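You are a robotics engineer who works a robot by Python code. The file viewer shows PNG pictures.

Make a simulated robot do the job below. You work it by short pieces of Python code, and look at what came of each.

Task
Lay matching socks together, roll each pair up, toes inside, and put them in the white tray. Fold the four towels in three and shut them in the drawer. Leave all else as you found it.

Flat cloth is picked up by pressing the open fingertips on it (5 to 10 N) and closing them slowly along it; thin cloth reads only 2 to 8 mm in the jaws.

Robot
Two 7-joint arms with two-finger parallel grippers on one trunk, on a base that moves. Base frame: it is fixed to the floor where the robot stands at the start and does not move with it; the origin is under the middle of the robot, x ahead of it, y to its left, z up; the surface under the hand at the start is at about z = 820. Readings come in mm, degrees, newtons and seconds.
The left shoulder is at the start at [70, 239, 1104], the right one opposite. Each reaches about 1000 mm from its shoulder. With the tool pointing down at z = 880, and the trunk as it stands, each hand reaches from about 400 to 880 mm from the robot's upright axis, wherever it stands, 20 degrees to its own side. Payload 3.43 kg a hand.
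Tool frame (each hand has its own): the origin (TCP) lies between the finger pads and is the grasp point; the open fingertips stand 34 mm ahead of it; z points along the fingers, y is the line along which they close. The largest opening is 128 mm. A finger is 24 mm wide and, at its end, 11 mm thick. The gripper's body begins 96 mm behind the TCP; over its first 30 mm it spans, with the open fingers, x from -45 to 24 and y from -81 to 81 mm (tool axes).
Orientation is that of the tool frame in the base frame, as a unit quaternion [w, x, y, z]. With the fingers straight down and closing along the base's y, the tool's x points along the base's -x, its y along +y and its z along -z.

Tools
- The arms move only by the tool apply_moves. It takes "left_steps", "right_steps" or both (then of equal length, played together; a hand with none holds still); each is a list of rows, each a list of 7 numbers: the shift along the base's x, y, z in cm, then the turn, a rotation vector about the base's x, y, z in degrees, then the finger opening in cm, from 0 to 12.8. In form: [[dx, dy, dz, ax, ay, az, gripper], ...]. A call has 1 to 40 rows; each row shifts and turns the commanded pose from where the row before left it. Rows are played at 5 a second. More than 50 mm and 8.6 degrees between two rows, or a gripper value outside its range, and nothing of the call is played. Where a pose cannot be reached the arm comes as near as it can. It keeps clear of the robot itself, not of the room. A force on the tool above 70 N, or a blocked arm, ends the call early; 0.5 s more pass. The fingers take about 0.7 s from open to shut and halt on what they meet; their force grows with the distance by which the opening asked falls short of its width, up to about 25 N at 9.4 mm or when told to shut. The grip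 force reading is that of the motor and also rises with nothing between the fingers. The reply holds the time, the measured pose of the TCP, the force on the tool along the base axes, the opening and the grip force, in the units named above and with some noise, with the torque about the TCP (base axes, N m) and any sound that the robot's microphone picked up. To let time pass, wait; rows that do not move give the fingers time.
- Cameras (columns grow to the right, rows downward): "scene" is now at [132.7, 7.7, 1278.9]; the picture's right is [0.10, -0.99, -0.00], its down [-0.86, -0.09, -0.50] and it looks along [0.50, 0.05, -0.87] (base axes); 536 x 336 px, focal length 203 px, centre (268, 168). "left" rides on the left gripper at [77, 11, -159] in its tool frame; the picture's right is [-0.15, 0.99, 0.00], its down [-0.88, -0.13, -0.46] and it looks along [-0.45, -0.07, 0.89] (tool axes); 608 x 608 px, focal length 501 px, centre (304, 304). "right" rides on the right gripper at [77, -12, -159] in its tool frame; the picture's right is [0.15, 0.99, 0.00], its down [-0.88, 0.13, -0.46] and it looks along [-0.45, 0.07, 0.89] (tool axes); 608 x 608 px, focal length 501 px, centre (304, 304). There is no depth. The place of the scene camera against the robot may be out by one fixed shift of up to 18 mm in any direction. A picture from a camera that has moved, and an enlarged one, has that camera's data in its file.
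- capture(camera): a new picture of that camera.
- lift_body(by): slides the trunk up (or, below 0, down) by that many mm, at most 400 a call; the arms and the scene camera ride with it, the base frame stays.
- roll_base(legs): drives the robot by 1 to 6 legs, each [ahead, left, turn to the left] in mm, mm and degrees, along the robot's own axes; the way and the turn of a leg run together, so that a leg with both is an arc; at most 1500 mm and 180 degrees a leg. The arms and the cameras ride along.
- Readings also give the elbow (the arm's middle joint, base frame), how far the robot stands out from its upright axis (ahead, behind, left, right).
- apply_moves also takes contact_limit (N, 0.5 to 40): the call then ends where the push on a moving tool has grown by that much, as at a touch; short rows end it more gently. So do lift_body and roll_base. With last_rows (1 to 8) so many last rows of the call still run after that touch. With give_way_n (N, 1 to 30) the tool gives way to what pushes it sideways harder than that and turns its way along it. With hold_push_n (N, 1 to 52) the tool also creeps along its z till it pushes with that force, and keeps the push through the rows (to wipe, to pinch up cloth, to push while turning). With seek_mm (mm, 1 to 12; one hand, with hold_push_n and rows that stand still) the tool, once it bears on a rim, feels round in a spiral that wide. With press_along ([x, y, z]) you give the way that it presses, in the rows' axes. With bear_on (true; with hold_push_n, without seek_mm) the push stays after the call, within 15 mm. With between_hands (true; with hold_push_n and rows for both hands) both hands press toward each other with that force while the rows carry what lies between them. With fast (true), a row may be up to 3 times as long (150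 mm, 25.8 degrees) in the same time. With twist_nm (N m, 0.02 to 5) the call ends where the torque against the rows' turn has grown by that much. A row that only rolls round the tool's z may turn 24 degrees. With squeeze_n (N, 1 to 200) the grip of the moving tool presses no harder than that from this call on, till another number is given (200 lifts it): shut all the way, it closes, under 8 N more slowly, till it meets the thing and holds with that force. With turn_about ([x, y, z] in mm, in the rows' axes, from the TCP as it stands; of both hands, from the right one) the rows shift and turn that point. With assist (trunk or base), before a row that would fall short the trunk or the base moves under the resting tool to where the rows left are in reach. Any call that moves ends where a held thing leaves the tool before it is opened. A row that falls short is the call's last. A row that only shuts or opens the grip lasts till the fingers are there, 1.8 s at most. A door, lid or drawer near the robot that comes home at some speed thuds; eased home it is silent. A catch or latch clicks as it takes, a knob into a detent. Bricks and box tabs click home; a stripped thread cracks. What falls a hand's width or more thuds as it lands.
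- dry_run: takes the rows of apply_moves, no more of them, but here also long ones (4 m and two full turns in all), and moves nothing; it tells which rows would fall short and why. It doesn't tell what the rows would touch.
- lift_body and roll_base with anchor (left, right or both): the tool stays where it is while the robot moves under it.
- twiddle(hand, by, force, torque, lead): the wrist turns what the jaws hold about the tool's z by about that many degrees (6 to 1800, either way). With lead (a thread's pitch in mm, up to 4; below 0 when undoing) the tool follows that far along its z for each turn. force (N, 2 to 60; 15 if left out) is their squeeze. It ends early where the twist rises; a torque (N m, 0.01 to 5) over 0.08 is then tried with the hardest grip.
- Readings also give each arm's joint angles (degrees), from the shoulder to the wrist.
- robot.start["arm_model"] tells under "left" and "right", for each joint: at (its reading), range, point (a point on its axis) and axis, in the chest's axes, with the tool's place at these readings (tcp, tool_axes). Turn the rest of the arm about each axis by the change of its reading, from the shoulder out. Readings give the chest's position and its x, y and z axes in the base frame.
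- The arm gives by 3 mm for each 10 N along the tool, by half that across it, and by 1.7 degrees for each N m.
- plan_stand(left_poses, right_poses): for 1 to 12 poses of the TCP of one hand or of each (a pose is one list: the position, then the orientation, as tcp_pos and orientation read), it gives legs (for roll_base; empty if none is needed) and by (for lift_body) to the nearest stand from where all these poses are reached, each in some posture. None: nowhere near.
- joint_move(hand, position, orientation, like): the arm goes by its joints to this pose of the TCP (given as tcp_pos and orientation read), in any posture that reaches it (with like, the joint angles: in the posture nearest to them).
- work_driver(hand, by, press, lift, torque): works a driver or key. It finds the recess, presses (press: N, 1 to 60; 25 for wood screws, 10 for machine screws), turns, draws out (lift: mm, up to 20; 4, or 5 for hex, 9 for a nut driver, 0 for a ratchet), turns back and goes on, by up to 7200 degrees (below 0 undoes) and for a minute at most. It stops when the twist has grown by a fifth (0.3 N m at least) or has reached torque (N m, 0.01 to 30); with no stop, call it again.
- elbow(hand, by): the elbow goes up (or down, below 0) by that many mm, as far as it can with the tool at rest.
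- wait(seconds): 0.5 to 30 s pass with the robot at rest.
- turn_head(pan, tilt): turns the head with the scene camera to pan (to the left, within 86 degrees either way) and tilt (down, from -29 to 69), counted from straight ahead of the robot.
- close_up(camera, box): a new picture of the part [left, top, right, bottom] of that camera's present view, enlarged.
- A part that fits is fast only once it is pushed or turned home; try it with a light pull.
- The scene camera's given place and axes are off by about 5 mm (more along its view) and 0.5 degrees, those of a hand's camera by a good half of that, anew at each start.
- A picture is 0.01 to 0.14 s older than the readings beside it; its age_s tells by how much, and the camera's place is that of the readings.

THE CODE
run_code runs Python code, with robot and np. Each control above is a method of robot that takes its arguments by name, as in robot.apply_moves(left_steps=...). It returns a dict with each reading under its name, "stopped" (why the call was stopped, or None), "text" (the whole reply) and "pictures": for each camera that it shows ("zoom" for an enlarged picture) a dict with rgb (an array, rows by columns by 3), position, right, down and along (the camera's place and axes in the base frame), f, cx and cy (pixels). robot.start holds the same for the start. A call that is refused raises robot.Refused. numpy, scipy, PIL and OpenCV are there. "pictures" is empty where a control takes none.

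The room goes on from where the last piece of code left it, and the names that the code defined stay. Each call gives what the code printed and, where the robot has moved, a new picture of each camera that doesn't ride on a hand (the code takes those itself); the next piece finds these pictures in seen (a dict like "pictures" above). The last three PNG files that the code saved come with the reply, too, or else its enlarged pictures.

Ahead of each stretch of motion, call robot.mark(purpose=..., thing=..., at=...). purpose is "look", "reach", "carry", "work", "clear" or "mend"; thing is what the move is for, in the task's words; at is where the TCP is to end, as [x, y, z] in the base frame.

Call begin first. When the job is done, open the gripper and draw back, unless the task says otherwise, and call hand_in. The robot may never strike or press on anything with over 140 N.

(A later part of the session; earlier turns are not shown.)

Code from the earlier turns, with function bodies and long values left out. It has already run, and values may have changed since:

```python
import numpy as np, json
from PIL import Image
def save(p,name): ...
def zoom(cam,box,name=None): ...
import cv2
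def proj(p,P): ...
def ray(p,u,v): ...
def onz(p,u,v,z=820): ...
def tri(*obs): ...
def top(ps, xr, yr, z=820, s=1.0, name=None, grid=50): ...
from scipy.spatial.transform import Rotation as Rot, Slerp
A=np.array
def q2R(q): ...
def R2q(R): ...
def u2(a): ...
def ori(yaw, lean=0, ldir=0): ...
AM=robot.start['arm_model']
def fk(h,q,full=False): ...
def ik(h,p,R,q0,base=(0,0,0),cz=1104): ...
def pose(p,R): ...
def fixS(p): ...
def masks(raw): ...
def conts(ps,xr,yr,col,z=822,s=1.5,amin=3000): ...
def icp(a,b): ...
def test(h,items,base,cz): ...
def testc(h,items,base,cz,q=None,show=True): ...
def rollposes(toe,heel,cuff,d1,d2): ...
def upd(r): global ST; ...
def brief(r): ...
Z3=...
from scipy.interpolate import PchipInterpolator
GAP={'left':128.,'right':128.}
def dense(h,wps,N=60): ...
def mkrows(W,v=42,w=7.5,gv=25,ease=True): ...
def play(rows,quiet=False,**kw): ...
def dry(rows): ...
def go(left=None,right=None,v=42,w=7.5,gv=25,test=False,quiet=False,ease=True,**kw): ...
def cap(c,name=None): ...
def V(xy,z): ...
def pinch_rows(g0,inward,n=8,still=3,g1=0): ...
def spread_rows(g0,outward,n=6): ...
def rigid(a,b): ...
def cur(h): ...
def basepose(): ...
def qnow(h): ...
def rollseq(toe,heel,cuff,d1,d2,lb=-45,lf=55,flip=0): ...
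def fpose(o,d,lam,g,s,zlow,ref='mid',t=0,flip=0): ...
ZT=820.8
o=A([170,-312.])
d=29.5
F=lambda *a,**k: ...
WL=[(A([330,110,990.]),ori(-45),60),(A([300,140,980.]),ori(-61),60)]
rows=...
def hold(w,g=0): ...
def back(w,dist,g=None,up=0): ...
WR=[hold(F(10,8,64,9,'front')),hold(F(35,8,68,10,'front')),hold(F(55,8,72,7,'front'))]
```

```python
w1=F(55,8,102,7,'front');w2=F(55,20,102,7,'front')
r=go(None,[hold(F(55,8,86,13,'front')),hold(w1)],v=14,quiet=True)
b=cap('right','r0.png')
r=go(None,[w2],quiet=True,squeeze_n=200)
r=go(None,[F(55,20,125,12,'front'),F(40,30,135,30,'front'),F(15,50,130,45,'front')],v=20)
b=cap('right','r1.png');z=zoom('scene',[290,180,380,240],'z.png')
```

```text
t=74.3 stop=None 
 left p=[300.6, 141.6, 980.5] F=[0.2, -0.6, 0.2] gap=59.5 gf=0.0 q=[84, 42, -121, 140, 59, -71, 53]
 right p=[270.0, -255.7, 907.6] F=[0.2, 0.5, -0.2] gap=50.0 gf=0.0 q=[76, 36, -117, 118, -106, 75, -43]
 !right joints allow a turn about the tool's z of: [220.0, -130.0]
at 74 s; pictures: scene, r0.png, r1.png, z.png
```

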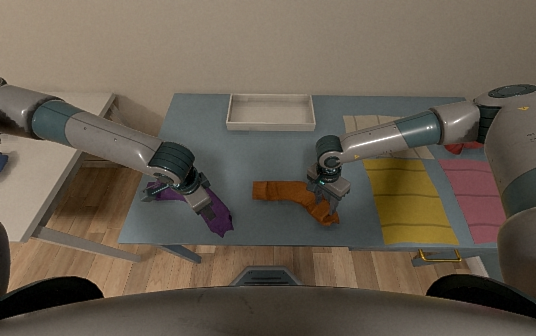

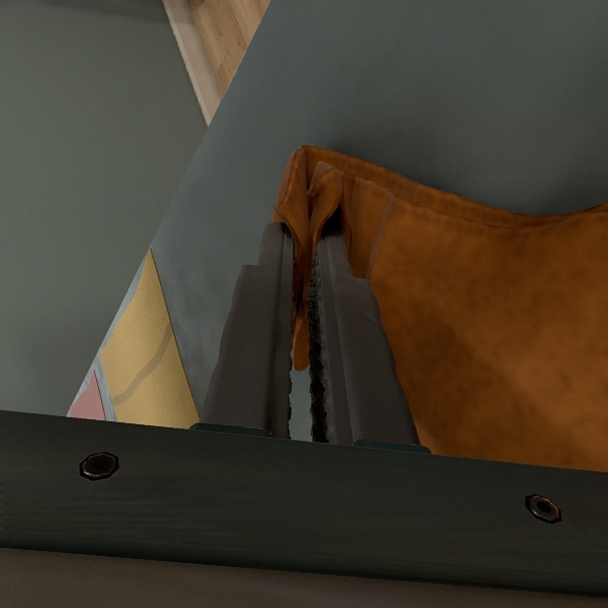

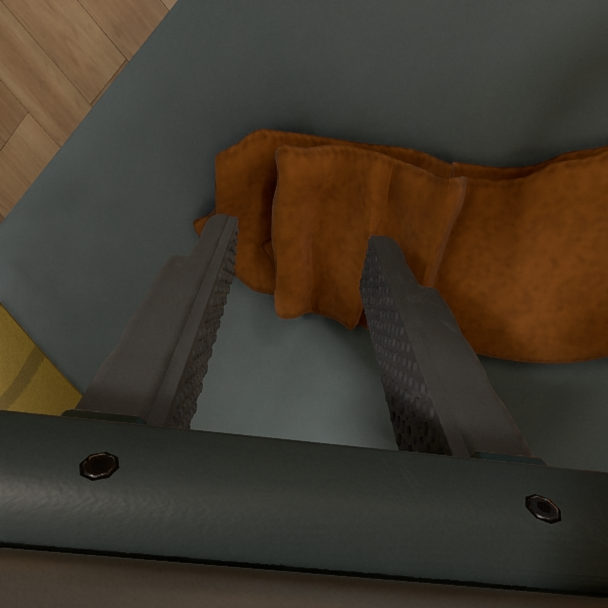

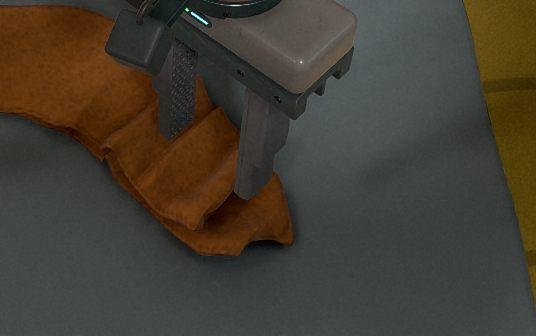

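```python
z2=zoom('scene',[230,140,390,250])
top([b],(140,400),(-380,-120),s=2.8,z=825,name='top.png',grid=20)
top([fixS(z2),fixS(z)],(100,480),(-400,0),s=1.8,z=824,name='top2.png')
zz=zoom('right',[180,90,500,410],'z.png')
```

```text
at 74 s; pictures: top.png, top2.png, z.png
```

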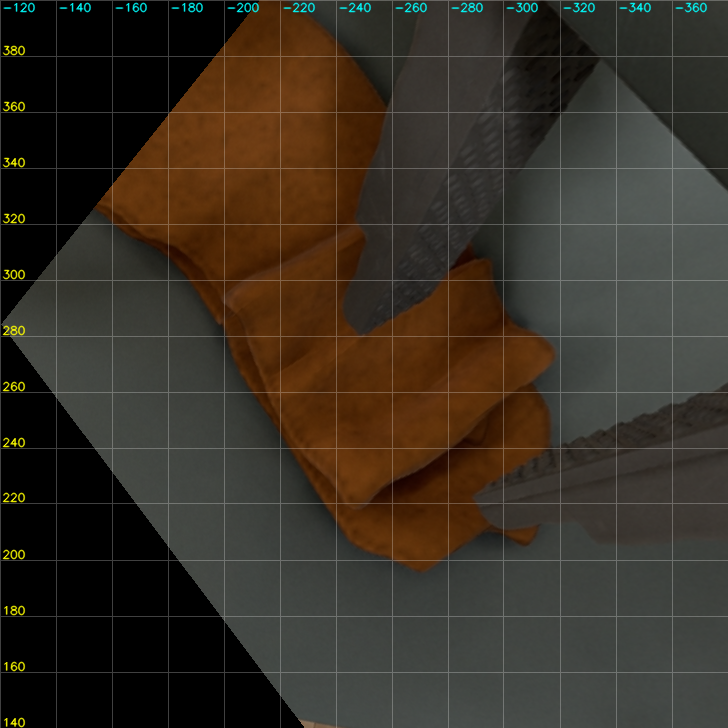

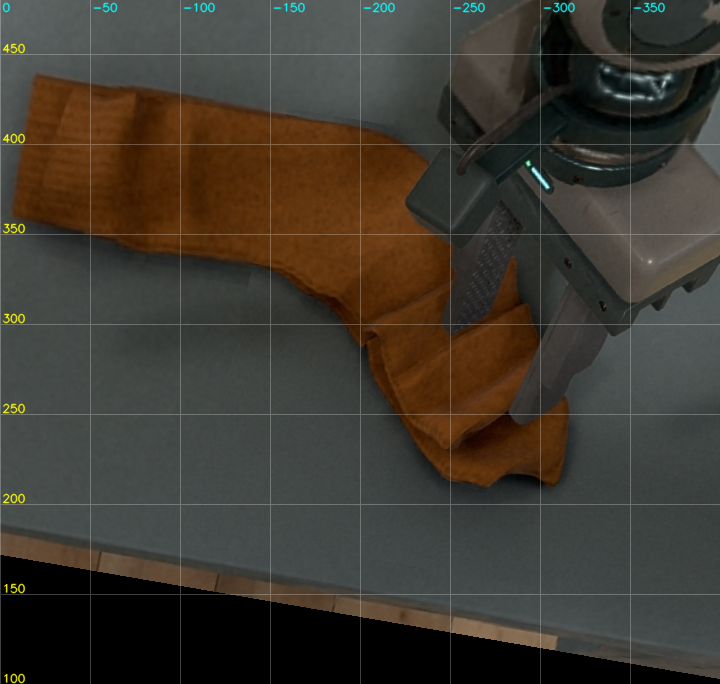

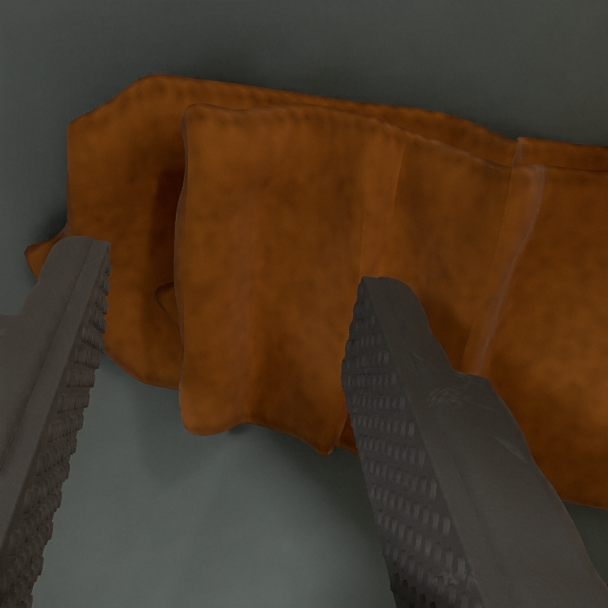

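```python
robot.mark(purpose='mend',thing='orange socks',at=F(0,40,144,6,'front',-4)[0].round().tolist())
r=go(None,[F(3,40,144,22,'front',-4),F(1,40,144,6,'front',-4)],v=18,quiet=True)
r=play({'right':pinch_rows(40,u2(d)*0.0,n=6,still=3)},hold_push_n=6)
b=cap('right','r0.png')
r=go(None,[hold(F(15,8,112,40,'mid',-3)),hold(F(25,8,100,62,'mid',-2))],v=20)
b=cap('right','r1.png');z=zoom('scene',[290,180,380,240],'z.png')
```

```text
t=82.8 stop=None 
 left p=[300.1, 141.4, 980.7] F=[0.0, -0.1, -0.1] gap=59.5 gf=0.1 q=[84, 42, -121, 139, 59, -71, 53]
 right p=[279.5, -254.0, 859.5] F=[0.0, 0.4, 5.9] gap=8.0 gf=2.9 q=[70, 41, -117, 120, -126, 66, -38]
 !right joints allow a turn about the tool's z of: [270.0, -150.0]
t=84.3 stop=None 
 left p=[300.2, 141.5, 980.7] F=[0.1, -0.3, 0.1] gap=59.5 gf=0.1 q=[84, 42, -121, 140, 59, -71, 53]
 right p=[270.8, -257.8, 919.8] F=[-0.4, 0.7, -0.8] gap=4.9 gf=22.1 q=[77, 32, -116, 112, -96, 82, -46]
 !right joints allow a turn about the tool's z of: [220.0, -120.0]
at 85 s; pictures: scene, r0.png, r1.png, z.png
```

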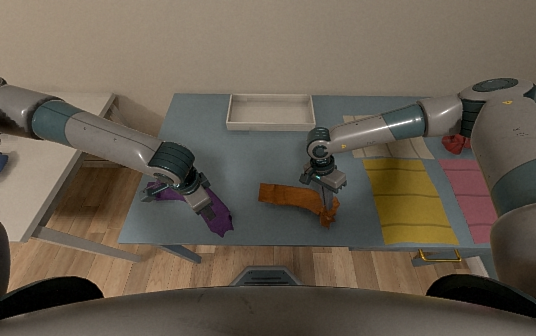

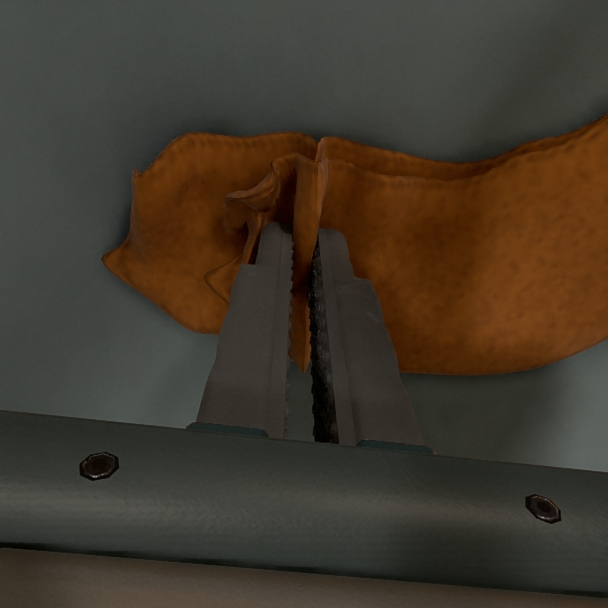

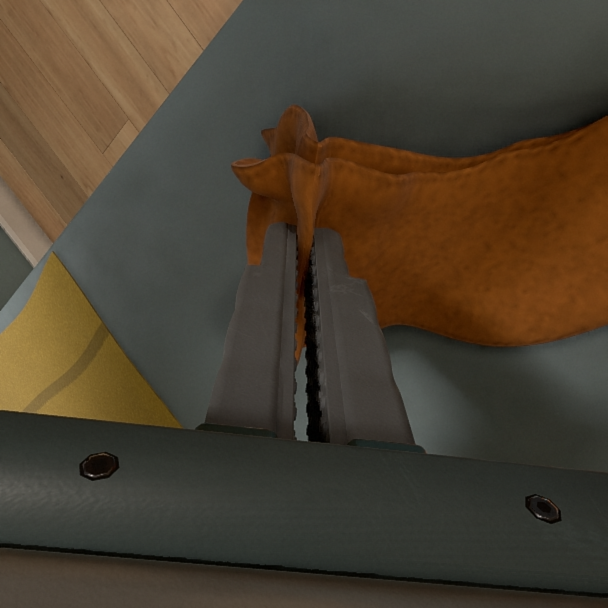

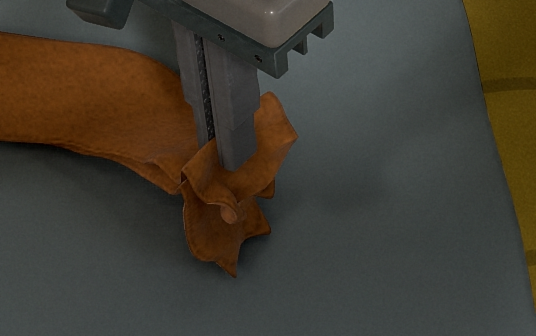

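```python
z=zoom('scene',[312,200,352,232],'z.png');zz=zoom('right',[200,80,400,280],'r1.png');l=cap('left','l.png')
```

```text
at 85 s; pictures: z.png, r1.png, l.png
```

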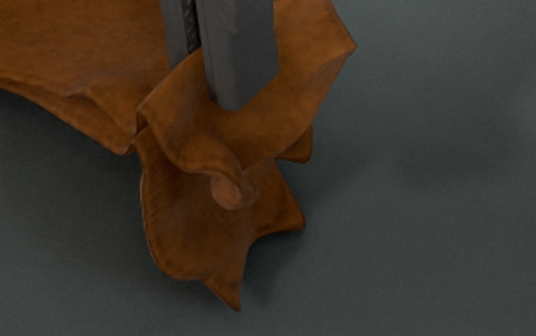

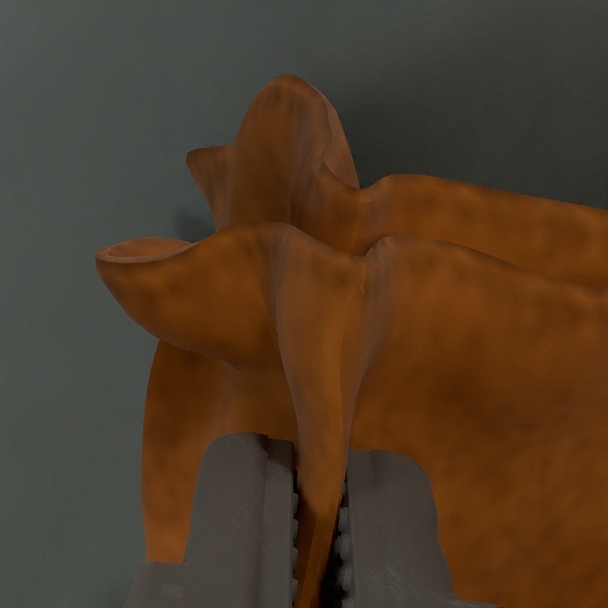

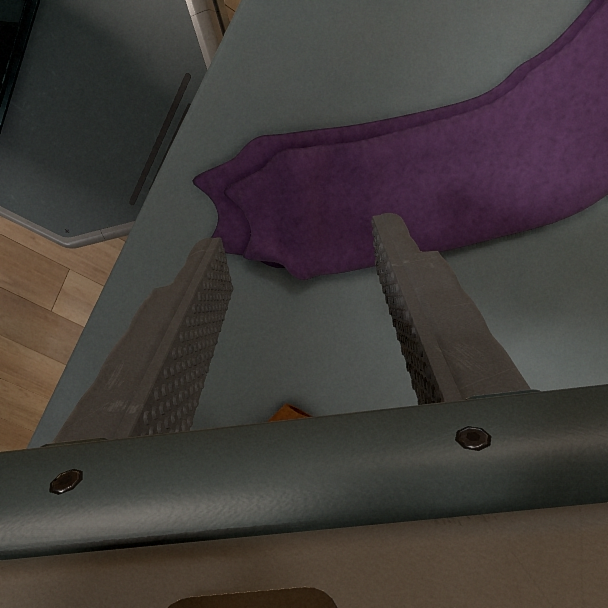

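```python
r=go(None,[hold(F(25,8,110,40,'mid',-2)),hold(F(15,8,112,20,'mid',-2)),hold(F(0,8,106,6,'mid',-2))],v=18,quiet=True)
b=cap('right','r0.png')
r=play({'right':spread_rows(46,u2(d+180))},hold_push_n=3,quiet=True)
r=go(None,[F(0,50,84,25,'mid',-2),F(-3,56,70,40,'mid',-2)],v=20)
b=cap('right','r1.png');z=zoom('scene',[290,180,380,240],'z.png')
```

```text
t=89.8 stop=None 
 left p=[300.1, 141.1, 980.8] F=[0.0, -0.2, 0.4] gap=59.5 gf=0.1 q=[84, 42, -121, 139, 59, -71, 53]
 right p=[229.3, -279.3, 897.1] F=[0.5, 0.7, -0.3] gap=55.6 gf=0.1 q=[70, 50, -118, 132, -134, 68, -35]
 !right joints allow a turn about the tool's z of: [260.0, -150.0]
at 90 s; pictures: scene, r0.png, r1.png, z.png
```

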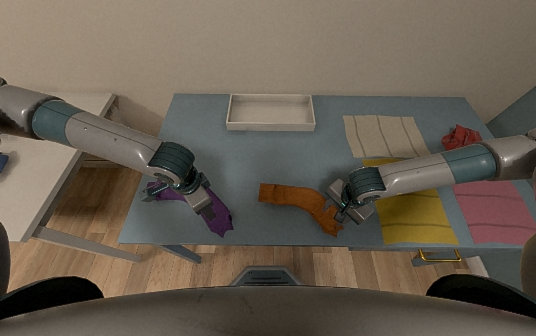

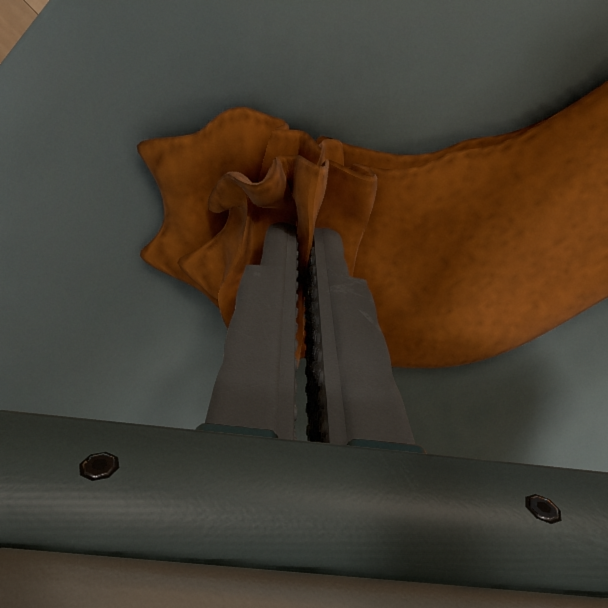

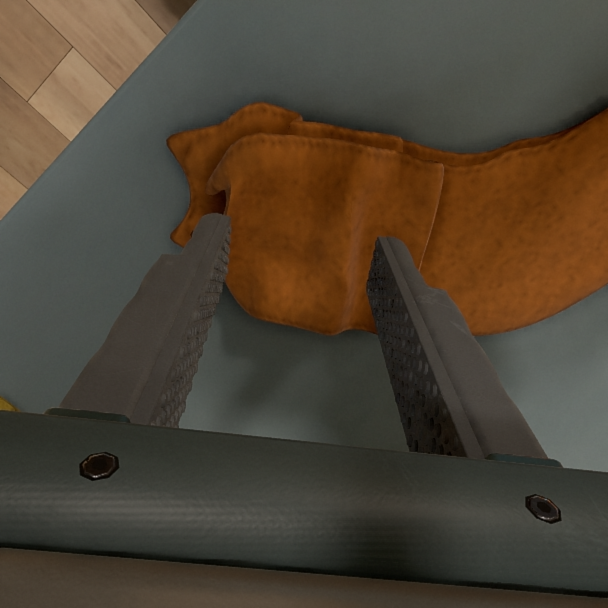

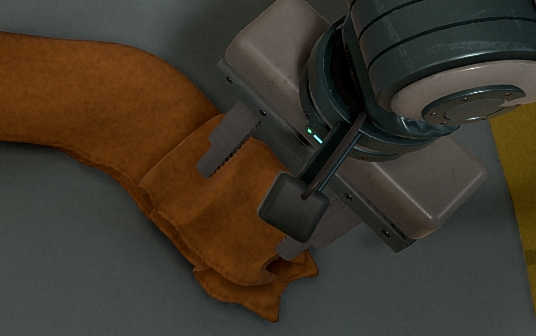

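```python
def track(ps,o,d,sr,tr=(-90,90),z=825,sc=3.0,name='top.png',grid=20):
    # picture: s to the right, t upward
    if isinstance(ps,dict): ps=[ps]
    S=np.arange(sr[0],sr[1],1/sc);T=np.arange(tr[1],tr[0],-1/sc)
    SS,TT=np.meshgrid(S,T);P=V(o,z)+SS[...,None]*u2(d)+TT[...,None]*u2(d+90)
    outs=[]
    for p in ps:
        uv=proj(p,P).astype(np.float32)-.5
        im=cv2.remap(p['rgb'],uv[...,0],uv[...,1],cv2.INTER_LINEAR)
        im=np.clip(255*(im/255.)**0.75,0,255).astype(np.uint8)
        ov=im.copy();H,W=im.shape[:2]
        for s in range(int(np.ceil(sr[0]/grid))*grid,int(sr[1]),grid):
            c=int((s-sr[0])*sc);cv2.line(ov,(c,0),(c,H),(255,255,255),1)
        for t in range(int(np.ceil(tr[0]/grid))*grid,int(tr[1]),grid):
            c=int((tr[1]-t)*sc);cv2.line(ov,(0,c),(W,c),(255,255,255),1)
        im=cv2.addWeighted(ov,.2,im,.8,0)
        for s in range(int(np.ceil(sr[0]/grid))*grid,int(sr[1]),grid): cv2.putText(im,str(s),(int((s-sr[0])*sc)+2,11),0,.36,(0,255,255),1,cv2.LINE_AA)
        for t in range(int(np.ceil(tr[0]/grid))*grid,int(tr[1]),grid): cv2.putText(im,str(t),(2,int((tr[1]-t)*sc)-2),0,.36,(255,255,0),1,cv2.LINE_AA)
        outs.append(im)
    Image.fromarray(np.vstack(outs)).save(name)
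track([b,fixS(z)],o,d,(-20,280),(-70,90))
```

```text
at 90 s; pictures: top.png
```

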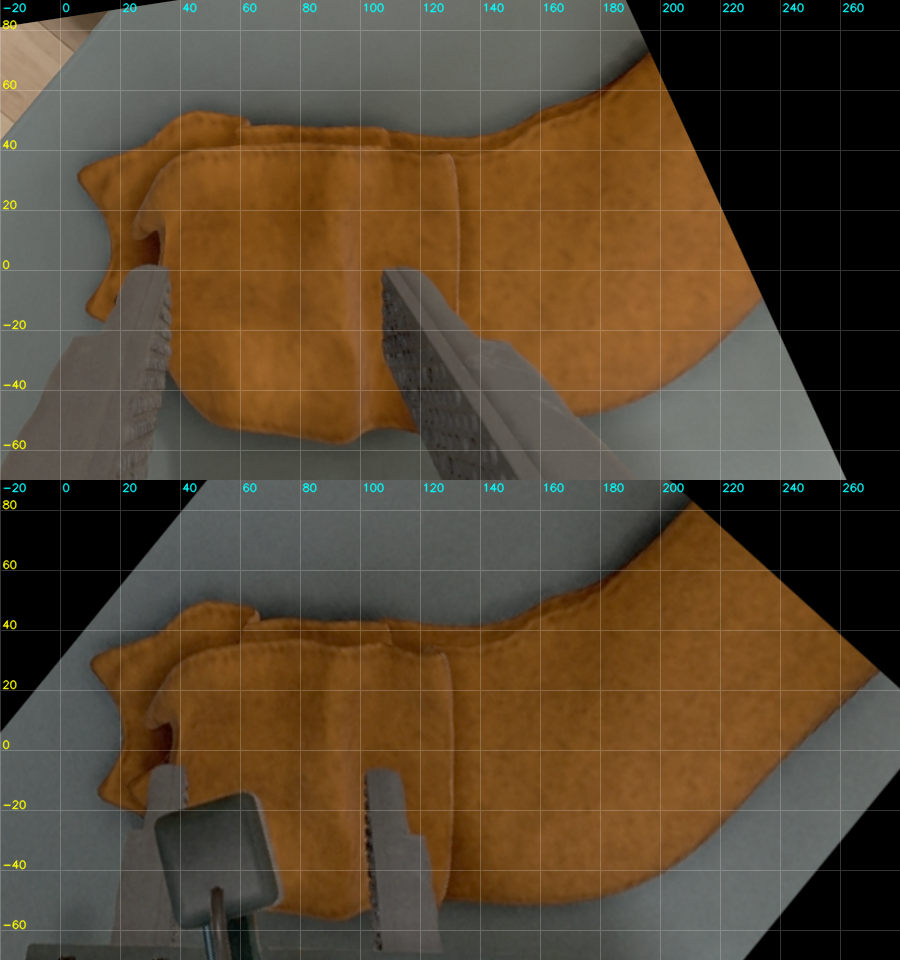

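```python
robot.mark(purpose='work',thing='orange socks',at=F(-5,46,56,0,'front',2)[0].round().tolist())
r=go(None,[F(-5,48,56,15,'front',2),F(-6,48,56,-0.7,'front',2)],v=18,quiet=True)
rows=mkrows({'right':[F(-8,28,56,-0.7,'front',2),F(-12,8,56,-0.7,'front',2)]},v=10,gv=7,ease=False)
rows['right']=[[0,0,0,0,0,0,4.8]]+rows['right']+[[0,0,0,0,0,0,0]]*2
r=play(rows,hold_push_n=4)
b=cap('right','r0.png')
r=go(None,[hold(F(-5,6,40,40,'front',2)),hold(F(5,6,15,35,'front',2)),hold(F(15,6,5,12,'front',2))],v=20)
b=cap('right','r1.png');z=zoom('scene',[290,180,380,250],'z.png')
```

```text
t=97.9 stop=None 
 left p=[300.1, 141.0, 980.7] F=[0.0, 0.0, 0.1] gap=59.5 gf=0.1 q=[84, 42, -121, 139, 59, -71, 53]
 right p=[207.4, -288.2, 857.7] F=[-0.7, -0.2, 4.3] gap=8.8 gf=2.7 q=[61, 56, -120, 132, -153, 60, -32]
 !right joints allow a turn about the tool's z of: [290.0, -160.0]
t=99.7 stop=None 
 left p=[299.9, 141.1, 980.8] F=[-0.1, -0.2, 0.0] gap=59.5 gf=0.0 q=[84, 42, -121, 139, 59, -71, 53]
 right p=[178.0, -305.1, 869.3] F=[0.0, 1.0, 0.5] gap=5.9 gf=21.0 q=[70, 46, -122, 126, -120, 74, -39]
 !right joints allow a turn about the tool's z of: [240.0, -140.0]
at 100 s; pictures: scene, r0.png, r1.png, z.png
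```

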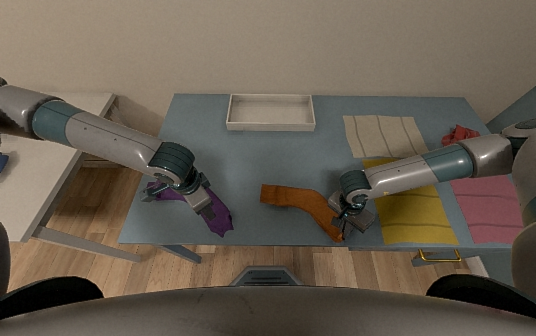

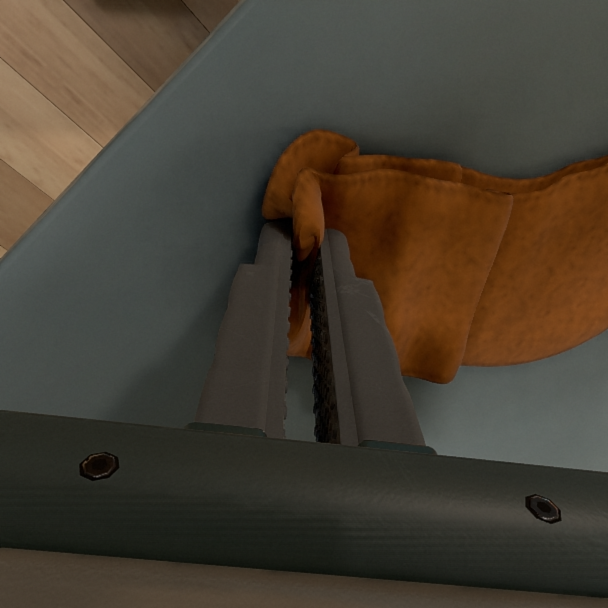

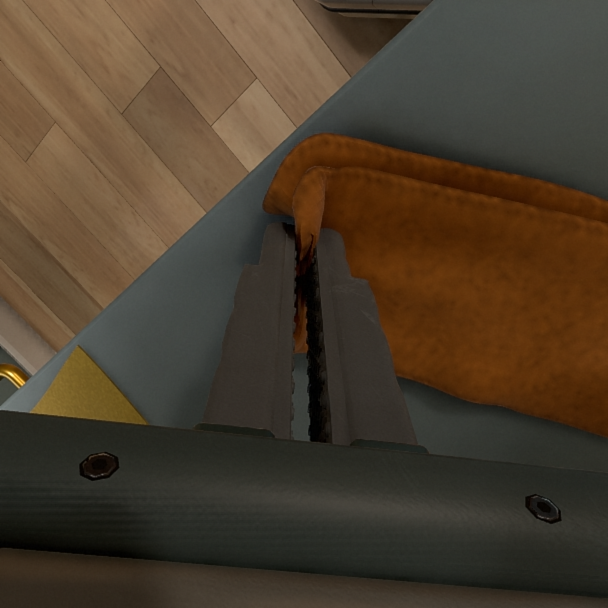

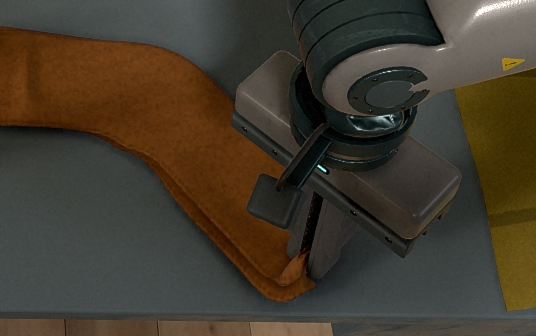

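```python
WR=[hold(F(25,6,12,27,'front',2)),hold(F(40,6,30,32,'front',2)),hold(F(52,6,46,24,'front',2)),hold(F(57,6,52,7,'front',2))]
r=go(None,WR,v=14,w=6,quiet=True)
b=cap('right','r0.png')
r=go(None,[F(57,20,52,6,'front',2)],quiet=False)
b=cap('right','r1.png');z=zoom('scene',[300,190,360,240],'z.png')
```

```text
t=105.6 stop=None 
 left p=[300.2, 142.0, 980.6] F=[0.0, -0.2, -0.1] gap=59.5 gf=0.0 q=[84, 42, -121, 140, 59, -71, 53]
 right p=[234.5, -273.2, 861.6] F=[-0.5, 1.6, -0.5] gap=19.6 gf=0.0 q=[67, 19, -121, 84, -80, 99, -59]
 !right joints allow a turn about the tool's z of: [230.0, -110.0]
at 106 s; pictures: scene, r0.png, r1.png, z.png
```

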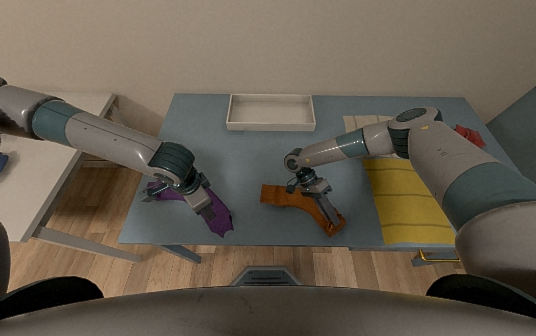

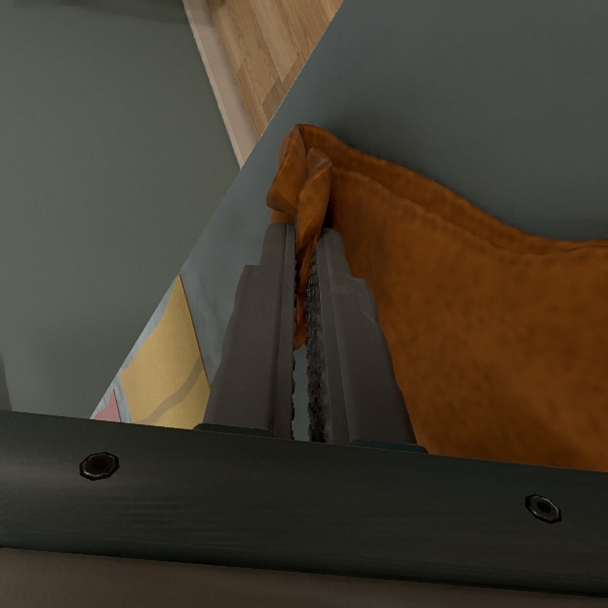

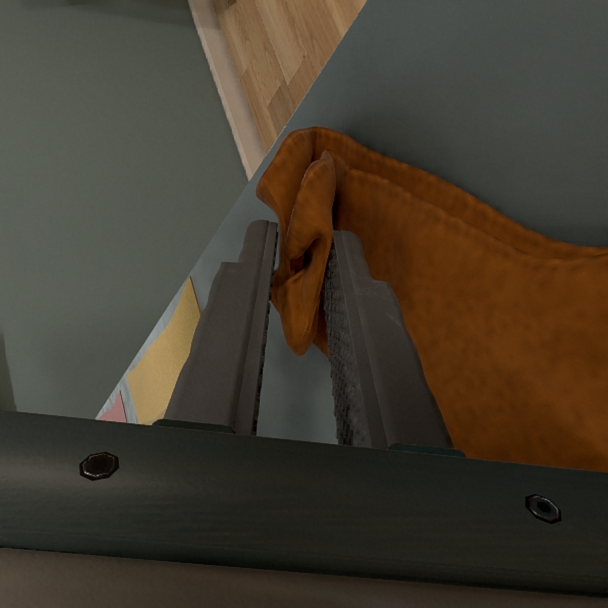

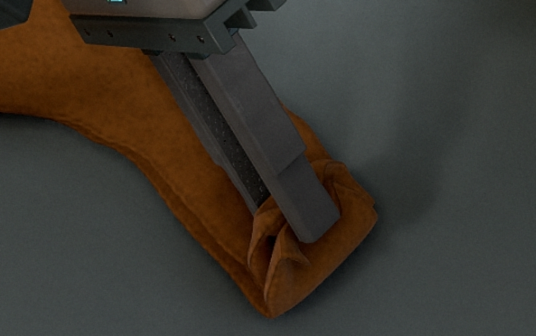

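```python
r=go(None,[F(57,20,90,7,'front',2)],v=14,quiet=True)
b=cap('right','r0.png');z=zoom('scene',[300,190,360,240],'z.png')
```

```text
at 107 s; pictures: scene, r0.png, z.png
```

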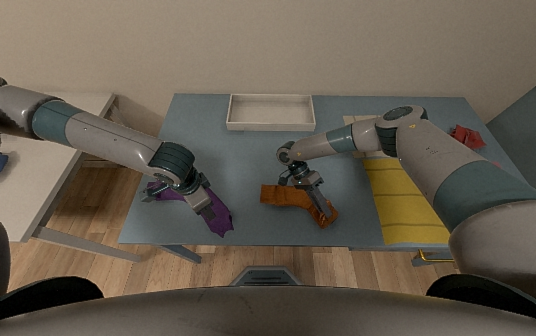

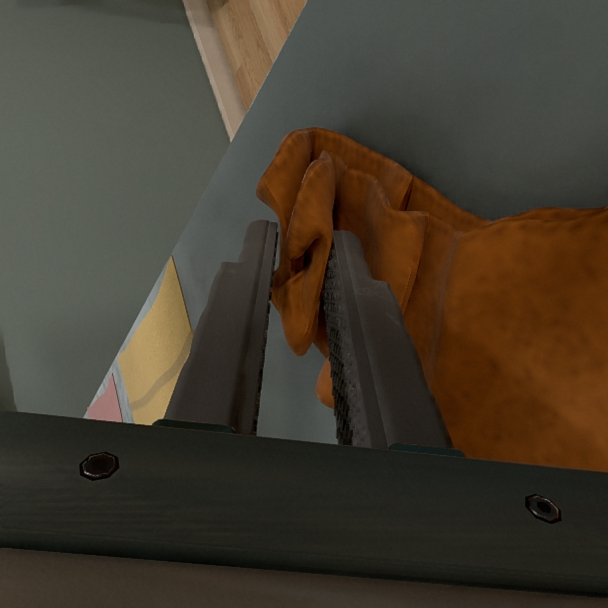

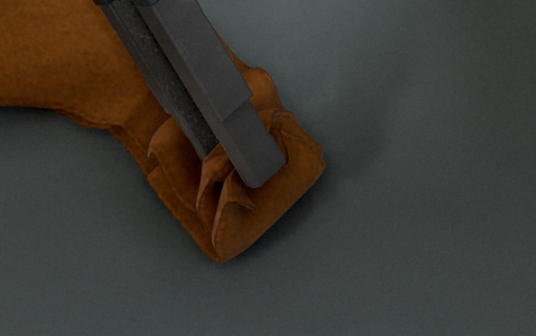

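```python
def rpose(C,d,phi,beta,t,e,g):
    R=Rot.from_rotvec(u2(d+90)*np.radians(phi))*ori(d-90,beta,d+90)
    return (A(C,float)+t*u2(d+90)-R.apply([0,0,34-e]),R,g)
def lowest(w):
    p,R,g=w
    f=A([[x,sy*y,z] for x in(-12,12) for sy in(-1,1) for y,z in((g/2,34),(g/2+9,34),(g/2+17,8))])
    bd=A([[x,y,-96] for x in(-45,24) for y in(-81,81)]+[[x,y,z] for x in(110,) for y in(-35,35) for z in(-140,-185)])
    return (R.apply(f)+p)[:,2].min()-ZT,(R.apply(bd)+p)[:,2].min()-ZT
def seq(h,Cs_,d,beta,t):
    return [rpose(C,d,ph,beta,t,8,30)[:2] for C in Cs_ for ph in (0,-45,0,25,52,25)]
CC=[V(o+u2(d)[:2]*s,848) for s in (45,140)]
res=[]
for hd in (-10,5,20):
  for bx,by in [(-92,14),(-150,-150),(-150,-300),(-200,-200),(-200,-350),(-140,-420)]:
    bb=(bx,by,hd)
    eL=testc('left',seq('left',CC,d,25,20),bb,1390,q=qnow('left'),show=False)
    eR=testc('right',seq('right',CC,d,-25,-20),bb,1390,q=A([70,46,-122,126,-120,74,-39.]),show=False)
    print(bb,'L',A(eL).round().astype(int).tolist(),'R',A(eR).round().astype(int).tolist())
```

```text
(-92, 14, -10) L [0, 0, 0, 0, 0, 0, 0, 0, 0, 0, 0, 0] R [0, 0, 0, 0, 0, 0, 0, 0, 0, 0, 0, 0]
(-150, -150, -10) L [0, 0, 0, 0, 0, 0, 0, 0, 0, 0, 0, 0] R [0, 0, 0, 0, 0, 0, 0, 0, 0, 0, 2, 0]
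(-150, -300, -10) L [0, 0, 0, 0, 0, 0, 0, 0, 0, 0, 0, 0] R [0, 0, 0, 0, 0, 0, 0, 0, 0, 0, 36, 0]
(-200, -200, -10) L [0, 0, 0, 0, 0, 0, 0, 0, 0, 0, 0, 0] R [0, 0, 0, 0, 0, 0, 0, 0, 0, 0, 44, 0]
(-200, -350, -10) L [0, 0, 0, 0, 0, 0, 0, 0, 0, 0, 0, 0] R [0, 0, 0, 0, 17, 0, 0, 0, 0, 0, 85, 0]
(-140, -420, -10) L [0, 0, 0, 0, 0, 0, 0, 0, 0, 0, 0, 0] R [0, 0, 0, 0, 15, 0, 0, 0, 0, 0, 81, 0]
(-92, 14, 5) L [0, 3, 0, 0, 0, 0, 0, 0, 0, 0, 0, 0] R [0, 0, 0, 0, 0, 0, 0, 0, 0, 0, 0, 0]
(-150, -150, 5) L [0, 0, 0, 0, 0, 0, 0, 0, 0, 0, 0, 0] R [0, 0, 0, 0, 0, 0, 0, 0, 0, 0, 0, 0]
(-150, -300, 5) L [0, 0, 0, 0, 0, 0, 0, 0, 0, 0, 0, 0] R [0, 0, 0, 0, 0, 0, 0, 0, 0, 0, 0, 0]
(-200, -200, 5) L [0, 0, 0, 0, 0, 0, 0, 0, 0, 0, 0, 0] R [0, 0, 0, 0, 0, 0, 0, 0, 0, 0, 0, 0]
(-200, -350, 5) L [0, 0, 0, 0, 0, 0, 0, 0, 0, 0, 0, 0] R [0, 0, 0, 0, 0, 0, 0, 0, 0, 0, 36, 0]
(-140, -420, 5) L [0, 0, 0, 0, 0, 0, 0, 0, 0, 0, 0, 0] R [0, 0, 0, 0, 0, 0, 0, 0, 0, 0, 24, 0]
(-92, 14, 20) L [0, 9, 0, 0, 0, 0, 0, 0, 0, 0, 0, 0] R [0, 0, 0, 0, 0, 0, 0, 0, 0, 0, 0, 0]
(-150, -150, 20) L [0, 0, 0, 0, 0, 0, 0, 0, 0, 0, 0, 0] R [0, 0, 51, 116, 195, 116, 61, 0, 61, 140, 227, 140]
(-150, -300, 20) L [0, 0, 0, 0, 0, 0, 0, 0, 0, 0, 0, 0] R [0, 0, 0, 0, 0, 0, 0, 0, 0, 0, 0, 0]
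(-200, -200, 20) L [0, 0, 0, 0, 0, 0, 0, 0, 0, 0, 0, 0] R [0, 0, 0, 0, 0, 0, 0, 0, 0, 0, 0, 0]
(-200, -350, 20) L [0, 0, 0, 0, 0, 0, 0, 0, 0, 0, 0, 0] R [0, 0, 0, 0, 0, 0, 0, 0, 0, 0, 0, 0]
(-140, -420, 20) L [0, 0, 0, 0, 0, 0, 0, 0, 0, 0, 0, 0] R [0, 0, 0, 0, 0, 0, 0, 0, 0, 0, 0, 0]
at 107 s; pictures: none, as the robot has not moved
```

```python
Lp=[pose(*rpose(C,d,ph,25,20,8,30)[:2]) for C in CC for ph in (-45,0,52)]
Rp=[pose(*rpose(C,d,ph,-25,-20,8,30)[:2]) for C in CC for ph in (-45,0,52)]
print(robot.plan_stand(left_poses=Lp,right_poses=Rp)['text'])
for ph in (-45,52):
    for g in (20,45): print(ph,g,lowest(rpose(CC[0],d,ph,25,20,8,g)),lowest(rpose(CC[0],d,ph,-25,-20,8,g)))
C0=V(o+u2(d)[:2]*55,848)
go([(A([200,-80,1000.]),rpose(C0,d,-20,25,20,8,50)[1],50),back(rpose(C0,d,-45,25,28,8,50),60),rpose(C0,d,-45,25,28,8,50)],None,test=True)
# floor things near the table's right leg
for uv in [(190,295),(200,312),(300,265)]: print(onz(fixS(Z3[5]),*uv,z=30).round())
```

```text
legs: [[150.0, -150.0, 0.0]]
by: 0.0
-45 20 (np.float64(5.052085236247876), np.float64(40.93675960517305)) (np.float64(5.052085236247876), np.float64(34.6611985918405))
-45 45 (np.float64(-3.7867495285839823), np.float64(40.93675960517305)) (np.float64(-3.7867495285839823), np.float64(34.6611985918405))
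52 20 (np.float64(4.641687977069296), np.float64(25.199986467773556)) (np.float64(4.641687977069296), np.float64(19.736001034793844))
52 45 (np.float64(-5.208446443014736), np.float64(25.199986467773556)) (np.float64(-5.208446443014736), np.float64(19.736001034793844))
DRY 14 left hand would fall short: row 3, 4, 5, 12 (row 3: joint 4 at its end (1 is at the shoulder); short by 31.0 mm and 4.0 degrees; the last pose is in reach with the trunk moved by -700.0 mm; with assist the robot looks for a place from which the rows are in reach)
[   61. -1035.    30.]
[   26. -1037.    30.]
[   77. -1317.    30.]
at 107 s; pictures: scene
```

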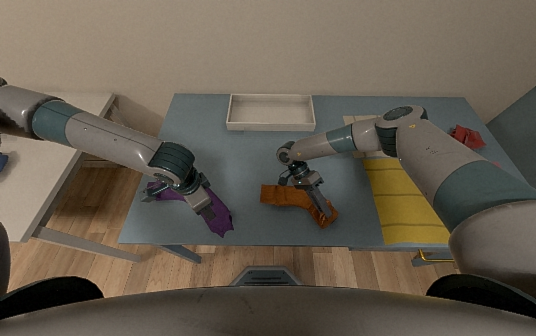

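```python
def marg(h,items,base,cz,q):
    rg=A(AM[h]['range']);worst=0;dm=1e9;jm=1e9;qs=[]
    for p,R in items:
        q,e=ik(h,p,R,q,base,cz);worst=max(worst,e);qs.append(q.round())
        _,_,pts=fk(h,q,True)
        for a in np.linspace(0,1,5):
            x=pts[3]*a+pts[5]*(1-a);dm=min(dm,np.hypot(x[0],x[1]*0.8))
        jm=min(jm,np.min(np.minimum(q-rg[:,0],rg[:,1]-q)))
    return round(worst),round(dm),round(jm),qs
C0=V(o+u2(d)[:2]*60,848)
for cz in (1390,1300):
  for bb in [(-200,-50,-10),(-200,-150,-10),(-220,-100,0),(-220,-200,0),(-250,-300,5),(-220,-350,10),(-230,-450,20),(-200,-500,28)]:
    mL=marg('left',seq('left',[C0],d,25,20),bb,cz,qnow('left'));mR=marg('right',seq('right',[C0],d,-25,-20),bb,cz,A([70,46,-122,126,-120,74,-39.]))
    print(cz,bb,mL[:3],mR[:3])
```

```text
1390 (-200, -50, -10) (0, 276, 6) (0, 491, 7)
1390 (-200, -150, -10) (0, 232, 6) (0, 446, 5)
1390 (-220, -100, 0) (0, 261, 6) (0, 471, 10)
1390 (-220, -200, 0) (0, 235, 12) (0, 424, 5)
1390 (-250, -300, 5) (0, 266, 20) (0, 407, 3)
1390 (-220, -350, 10) (0, 250, 20) (0, 357, 3)
1390 (-230, -450, 20) (0, 307, 23) (0, 270, 3)
1390 (-200, -500, 28) (0, 319, 22) (2, 78, 3)
1300 (-200, -50, -10) (0, 276, 4) (0, 501, 9)
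1300 (-200, -150, -10) (0, 232, 3) (0, 446, 4)
1300 (-220, -100, 0) (0, 261, 4) (0, 471, 8)
1300 (-220, -200, 0) (0, 235, 5) (0, 424, 5)
1300 (-250, -300, 5) (0, 266, 12) (0, 410, 3)
1300 (-220, -350, 10) (0, 250, 13) (0, 366, 3)
1300 (-230, -450, 20) (0, 307, 14) (0, 278, 3)
1300 (-200, -500, 28) (0, 319, 14) (19, 94, 3)
at 107 s; pictures: none, as the robot has not moved
```

```python
w=F(55,6,42,8,'front',2)
for cz in (1390,1340):
  for bb in [(-250,-290,3),(-240,-260,5),(-240,-300,10),(-230,-200,3),(-250,-330,12)]:
    mL=marg('left',seq('left',[C0],d,25,20),bb,cz,qnow('left'));mR=marg('right',seq('right',[C0],d,-25,-20),bb,cz,A([70,46,-122,126,-120,74,-39.]))
    q,e=ik('right',w[0],w[1],qnow('right'),bb,cz)
    print(cz,bb,q.round(),round(e),mL[:3],mR[:3],mR[3][1],mR[3][4],mL[3][1],mL[3][4])
```

```text
1390 (-250, -290, 3) [  58.  -20. -118.   10.  -73.  112.  -83.] 5 (0, 264, 18) (2, 412, 4) [  29.   42.  -75.  112. -152.   31.  -52.] [ 58. -10. -89.  10. -79. 111. -83.] [  58.   11. -127.  114.   -3.  -97.   55.] [ 49.  27. -84.  74. 119. -64. -27.]
1390 (-240, -260, 5) [  62.   -6. -113.   37.  -71.  107.  -69.] 0 (0, 252, 17) (0, 412, 4) [  25.   48.  -73.  114. -154.   28.  -51.] [ 53.   6. -77.  37. -85. 111. -69.] [  59.    4. -129.  112.    0.  -98.   56.] [ 48.  22. -83.  74. 116. -63. -24.]
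1390 (-240, -300, 10) [  62.   -4. -112.   37.  -69.  107.  -66.] 0 (0, 256, 19) (0, 394, 3) [  20.   47.  -67.  116. -161.   32.  -45.] [ 51.   8. -70.  42. -87. 111. -64.] [  58.    7. -128.  113.   -4.  -93.   51.] [ 51.  20. -86.  69. 119. -67. -29.]
1390 (-230, -200, 3) [  64.    2. -114.   49.  -72.  105.  -66.] 0 (0, 244, 15) (0, 428, 5) [  25.   54.  -74.  114. -146.   22.  -59.] [ 54.  12. -82.  45. -81. 110. -69.] [  59.   -4. -130.  107.    6. -100.   61.] [ 47.  20. -83.  75. 113. -59. -19.]
1390 (-250, -330, 12) [  61.   -9. -112.   26.  -69.  109.  -70.] 0 (0, 273, 20) (0, 390, 3) [  18.   43.  -64.  115. -161.   35.  -46.] [ 51.   5. -66.  35. -91. 112. -66.] [  58.   11. -127.  114.   -6.  -89.   48.] [ 52.  19. -87.  65. 121. -71. -33.]
1340 (-250, -290, 3) [  65.  -11. -112.   35.  -70.  112.  -68.] 0 (0, 264, 14) (0, 415, 3) [  34.   45.  -77.  119. -153.   36.  -46.] [ 59.   2. -83.  38. -76. 112. -65.] [  64.   10. -128.  122.    2. -101.   56.] [ 52.  30. -84.  82. 119. -63. -21.]
1340 (-240, -260, 5) [  67.   -1. -112.   50.  -68.  108.  -61.] 0 (0, 252, 13) (0, 412, 3) [  31.   51.  -76.  121. -155.   32.  -45.] [ 56.  11. -79.  50. -77. 112. -60.] [  64.    3. -129.  119.    6. -102.   58.] [ 52.  25. -84.  82. 116. -62. -18.]
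1340 (-240, -300, 10) [  67.    1. -110.   50.  -66.  107.  -58.] 0 (0, 256, 17) (0, 395, 3) [  25.   50.  -71.  123. -161.   37.  -40.] [ 53.  13. -72.  54. -80. 112. -55.] [  64.    6. -128.  120.    1.  -98.   53.] [ 53.  23. -84.  77. 118. -67. -22.]
1340 (-230, -200, 3) [  68.    5. -113.   60.  -69.  106.  -60.] 0 (0, 244, 11) (0, 428, 5) [  31.   57.  -77.  121. -147.   26.  -52.] [ 58.  16. -84.  56. -74. 110. -61.] [  65.   -6. -129.  114.   12. -104.   63.] [ 50.  22. -83.  83. 112. -59. -12.]
1340 (-250, -330, 12) [  66.   -2. -110.   44.  -66.  108.  -60.] 0 (0, 273, 21) (0, 395, 3) [  24.   47.  -67.  122. -161.   40.  -40.] [ 54.  11. -71.  49. -81. 112. -56.] [  64.   10. -126.  121.   -1.  -94.   49.] [ 54.  22. -84.  73. 119. -71. -26.]
at 107 s; pictures: none, as the robot has not moved
```

```python
def leg_to(x,y,hd,frm=None):
    bx,by,bh=basepose() if frm is None else frm; th=hd-bh; a=np.radians(bh+th/2)
    dx,dy=x-bx,y-by; k=1 if abs(th)<.1 else np.radians(th/2)/np.sin(np.radians(th/2))
    return [float(k*(dx*np.cos(a)+dy*np.sin(a))),float(k*(-dx*np.sin(a)+dy*np.cos(a))),float(th)]
robot.mark(purpose='mend',thing='orange socks',at=w[0].round().tolist())
r=go(None,[hold(F(57,8,90,8,'front',2))],gv=10,quiet=True)
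r=go(None,[hold(F(54,6,65,16,'front',2)),hold(F(52,6,40,9,'front',2))],v=16,quiet=True)
b=cap('right','r0.png')
robot.mark(purpose='reach',thing='orange socks',at=rpose(C0,d,-45,25,28,8,50)[0].round().tolist())
r=upd(robot.roll_base(legs=[leg_to(-240,-270,7)],anchor='right'));brief(r);print(basepose(),r['chest position'])
b=cap('right','r1.png')
```

```text
t=116.4 stop=None 
 left p=[101.3, -35.6, 980.2] F=[0.1, -0.3, 0.0] gap=59.5 gf=0.0 q=[85, 42, -121, 140, 59, -71, 53]
 right p=[227.3, -277.5, 859.1] F=[-1.1, 1.1, 0.8] gap=5.9 gf=16.3 q=[64, 1, -112, 52, -71, 102, -60]
(-237.0, -266.4, 6.7) [-230.8, -266.0, 1387.8]
at 116 s; pictures: scene, r0.png, r1.png
```

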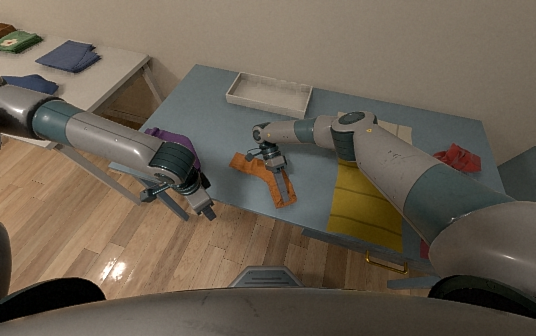

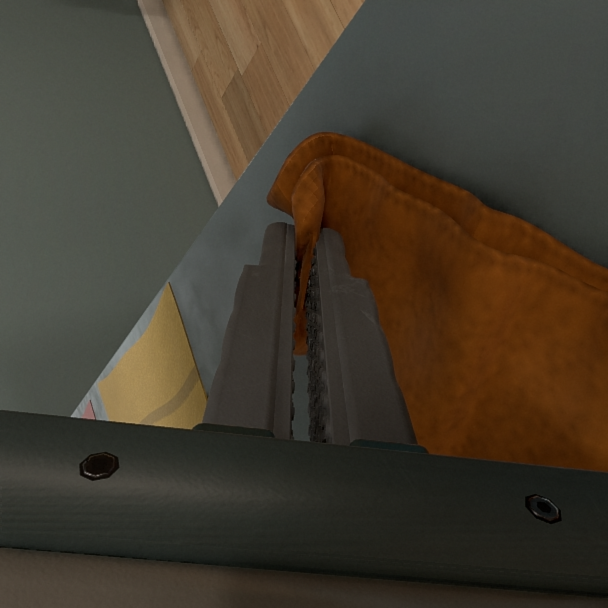

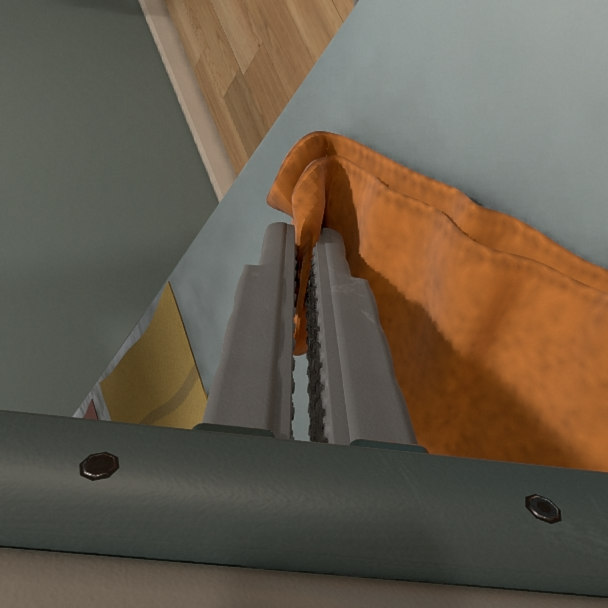

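```python
def boxes(h,g):
    cy=11 if h=='left' else -12
    B=[]
    for sy in (1,-1):
        B+=[((-12,12),sorted((sy*g/2,sy*(g/2+11))),(8,34)),((-12,12),sorted((sy*g/2,sy*(g/2+24))),(-96,8))]
    B+=[((-45,24),(-81,81),(-160,-96)),((-48,48),(-48,48),(-290,-160)),((55,115),(cy-32,cy+32),(-205,-140))]
    return A(B,float)
def boxpts(B):
    out=[]
    for bx in B:
        ax=[np.linspace(a,b_,max(2,int((b_-a)/12)+1)) for a,b_ in bx]
        out.append(np.stack(np.meshgrid(*ax),-1).reshape(-1,3))
    return np.vstack(out)
def clear2(wl,wr):
    P=wl[1].apply(boxpts(boxes('left',wl[2])))+wl[0];Q=wr[1].inv().apply(P-wr[0]);B=boxes('right',wr[2])
    dd=np.maximum(np.maximum(B[None,:,:,0]-Q[:,None,:],Q[:,None,:]-B[None,:,:,1]),0)
    return float(np.linalg.norm(dd,axis=2).min())
def mpose(s,h,phi,beta,t,g,dd=None,oo=None):
    # tips' midpoint at along-track s, height h over the table
    dd=d if dd is None else dd; oo=o if oo is None else oo
    return rpose(V(oo+u2(dd)[:2]*s,ZT+h),dd,phi,beta,t,0,g)
def recv(s0,h0,phi,beta,t,g,depth=28,under=(-8,-8)):
    l=np.radians(phi);a=A([-np.sin(l),-np.cos(l)]);c=A([np.cos(l),-np.sin(l)])
    m=A([s0,h0])+under+a*depth+c*g/2
    return mpose(m[0],m[1],phi,beta,t,g)
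s0,h0=42,38
wr=mpose(s0,h0,50,0,2,6)
for ph in(-50,-55,-60):
    wl=recv(s0,h0,ph,22,31,48);print(ph,lowest(wl),clear2(wl,wr),wl[0].round())
wl=recv(s0,h0,-57,22,31,48)
WL=[(A([130,-130,960.]),recv(s0,h0,-35,22,31,48)[1],50),back(wl,45,up=8),wl]
go(WL,[wr],test=True)
```

```text
-50 (np.float64(2.2180372196505687), np.float64(40.036092399085874)) 5.873793745198544 [ 189. -251.  871.]
-55 (np.float64(3.989105204948487), np.float64(31.22682634925934)) 5.8737937451985225 [ 188. -252.  872.]
-60 (np.float64(5.958131805444509), np.float64(22.408223410137225)) 5.873793745198547 [ 186. -253.  873.]
Traceback (most recent call last):
  File "code41", line 33, in <module>
    go(WL,[wr],test=True)
    ~~^^^^^^^^^^^^^^^^^^^
  File "code10", line 43, in go
    rows=mkrows(W,v,w,gv,ease)
  File "code10", line 17, in mkrows
    c=np.max([np.maximum.reduce([np.linalg.norm(np.diff(P,axis=0),axis=1)/v,np.degrees((R[1:]*R[:-1].inv()).magnitude())/w,np.abs(np.diff(G))/gv]) for P,R,G in D.values()],axis=0)+1e-7
      ~~~~~~^^^^^^^^^^^^^^^^^^^^^^^^^^^^^^^^^^^^^^^^^^^^^^^^^^^^^^^^^^^^^^^^^^^^^^^^^^^^^^^^^^^^^^^^^^^^^^^^^^^^^^^^^^^^^^^^^^^^^^^^^^^^^^^^^^^^^^^^^^^^^^^^^^^^^^^^^^^^^^^^^^^^^^^
ValueError: setting an array element with a sequence. The requested array has an inhomogeneous shape after 1 dimensions. The detected shape was (2,) + inhomogeneous part.
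at 116 s; pictures: none, as the robot has not moved
```

```python
def dense(h,wps,N=420):
    p,R=cur(h); g=GAP[h]; P=[p];Rs=[R];G=[g]
    for w in wps:
        p=P[-1] if w[0] is None else A(w[0],float); R=Rs[-1] if w[1] is None else w[1]; g=G[-1] if w[2] is None else w[2]
        P.append(p);Rs.append(R);G.append(g)
    k=np.arange(len(P)); s=np.linspace(0,k[-1],N+1)
    if len(P)>2: PP=PchipInterpolator(k,A(P))(s)
    else: PP=P[0]+s[:,None]*(P[1]-P[0])
    return PP,Slerp(k,Rot.concatenate(Rs))(s),np.interp(s,k,G)
def check(WL,WR):
    D={h:dense(h,W if W else [(None,None,None)]) for h,W in (('left',WL),('right',WR))}
    cs=[];lo=[]
    for i in range(0,421,20):
        a=[(D[h][0][i],D[h][1][i],max(D[h][2][i],6)) for h in ('left','right')]
        cs.append(clear2(*a));lo.append([*lowest(a[0]),*lowest(a[1])])
    print('hand clearance',round(min(cs),1),'lowest Lf,Lb,Rf,Rb',A(lo).min(0).round(1))
WR=[hold(mpose(s0-3,30,51,0,2,6)),hold(wr),hold(wr)]
check(WL,WR);go(WL,WR,test=True)
```

```text
hand clearance 5.9 lowest Lf,Lb,Rf,Rb [ 4.8 27.7  7.9 33.3]
DRY 12 left hand would fall short: row 3, 4, 5, 6 (row 3: joint 4 at its end (1 is at the shoulder); short by 4.0 mm and 2.0 degrees; another posture of the arm reaches the last pose; with assist the robot looks for a place from which the rows are in reach)
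at 116 s; pictures: scene
```

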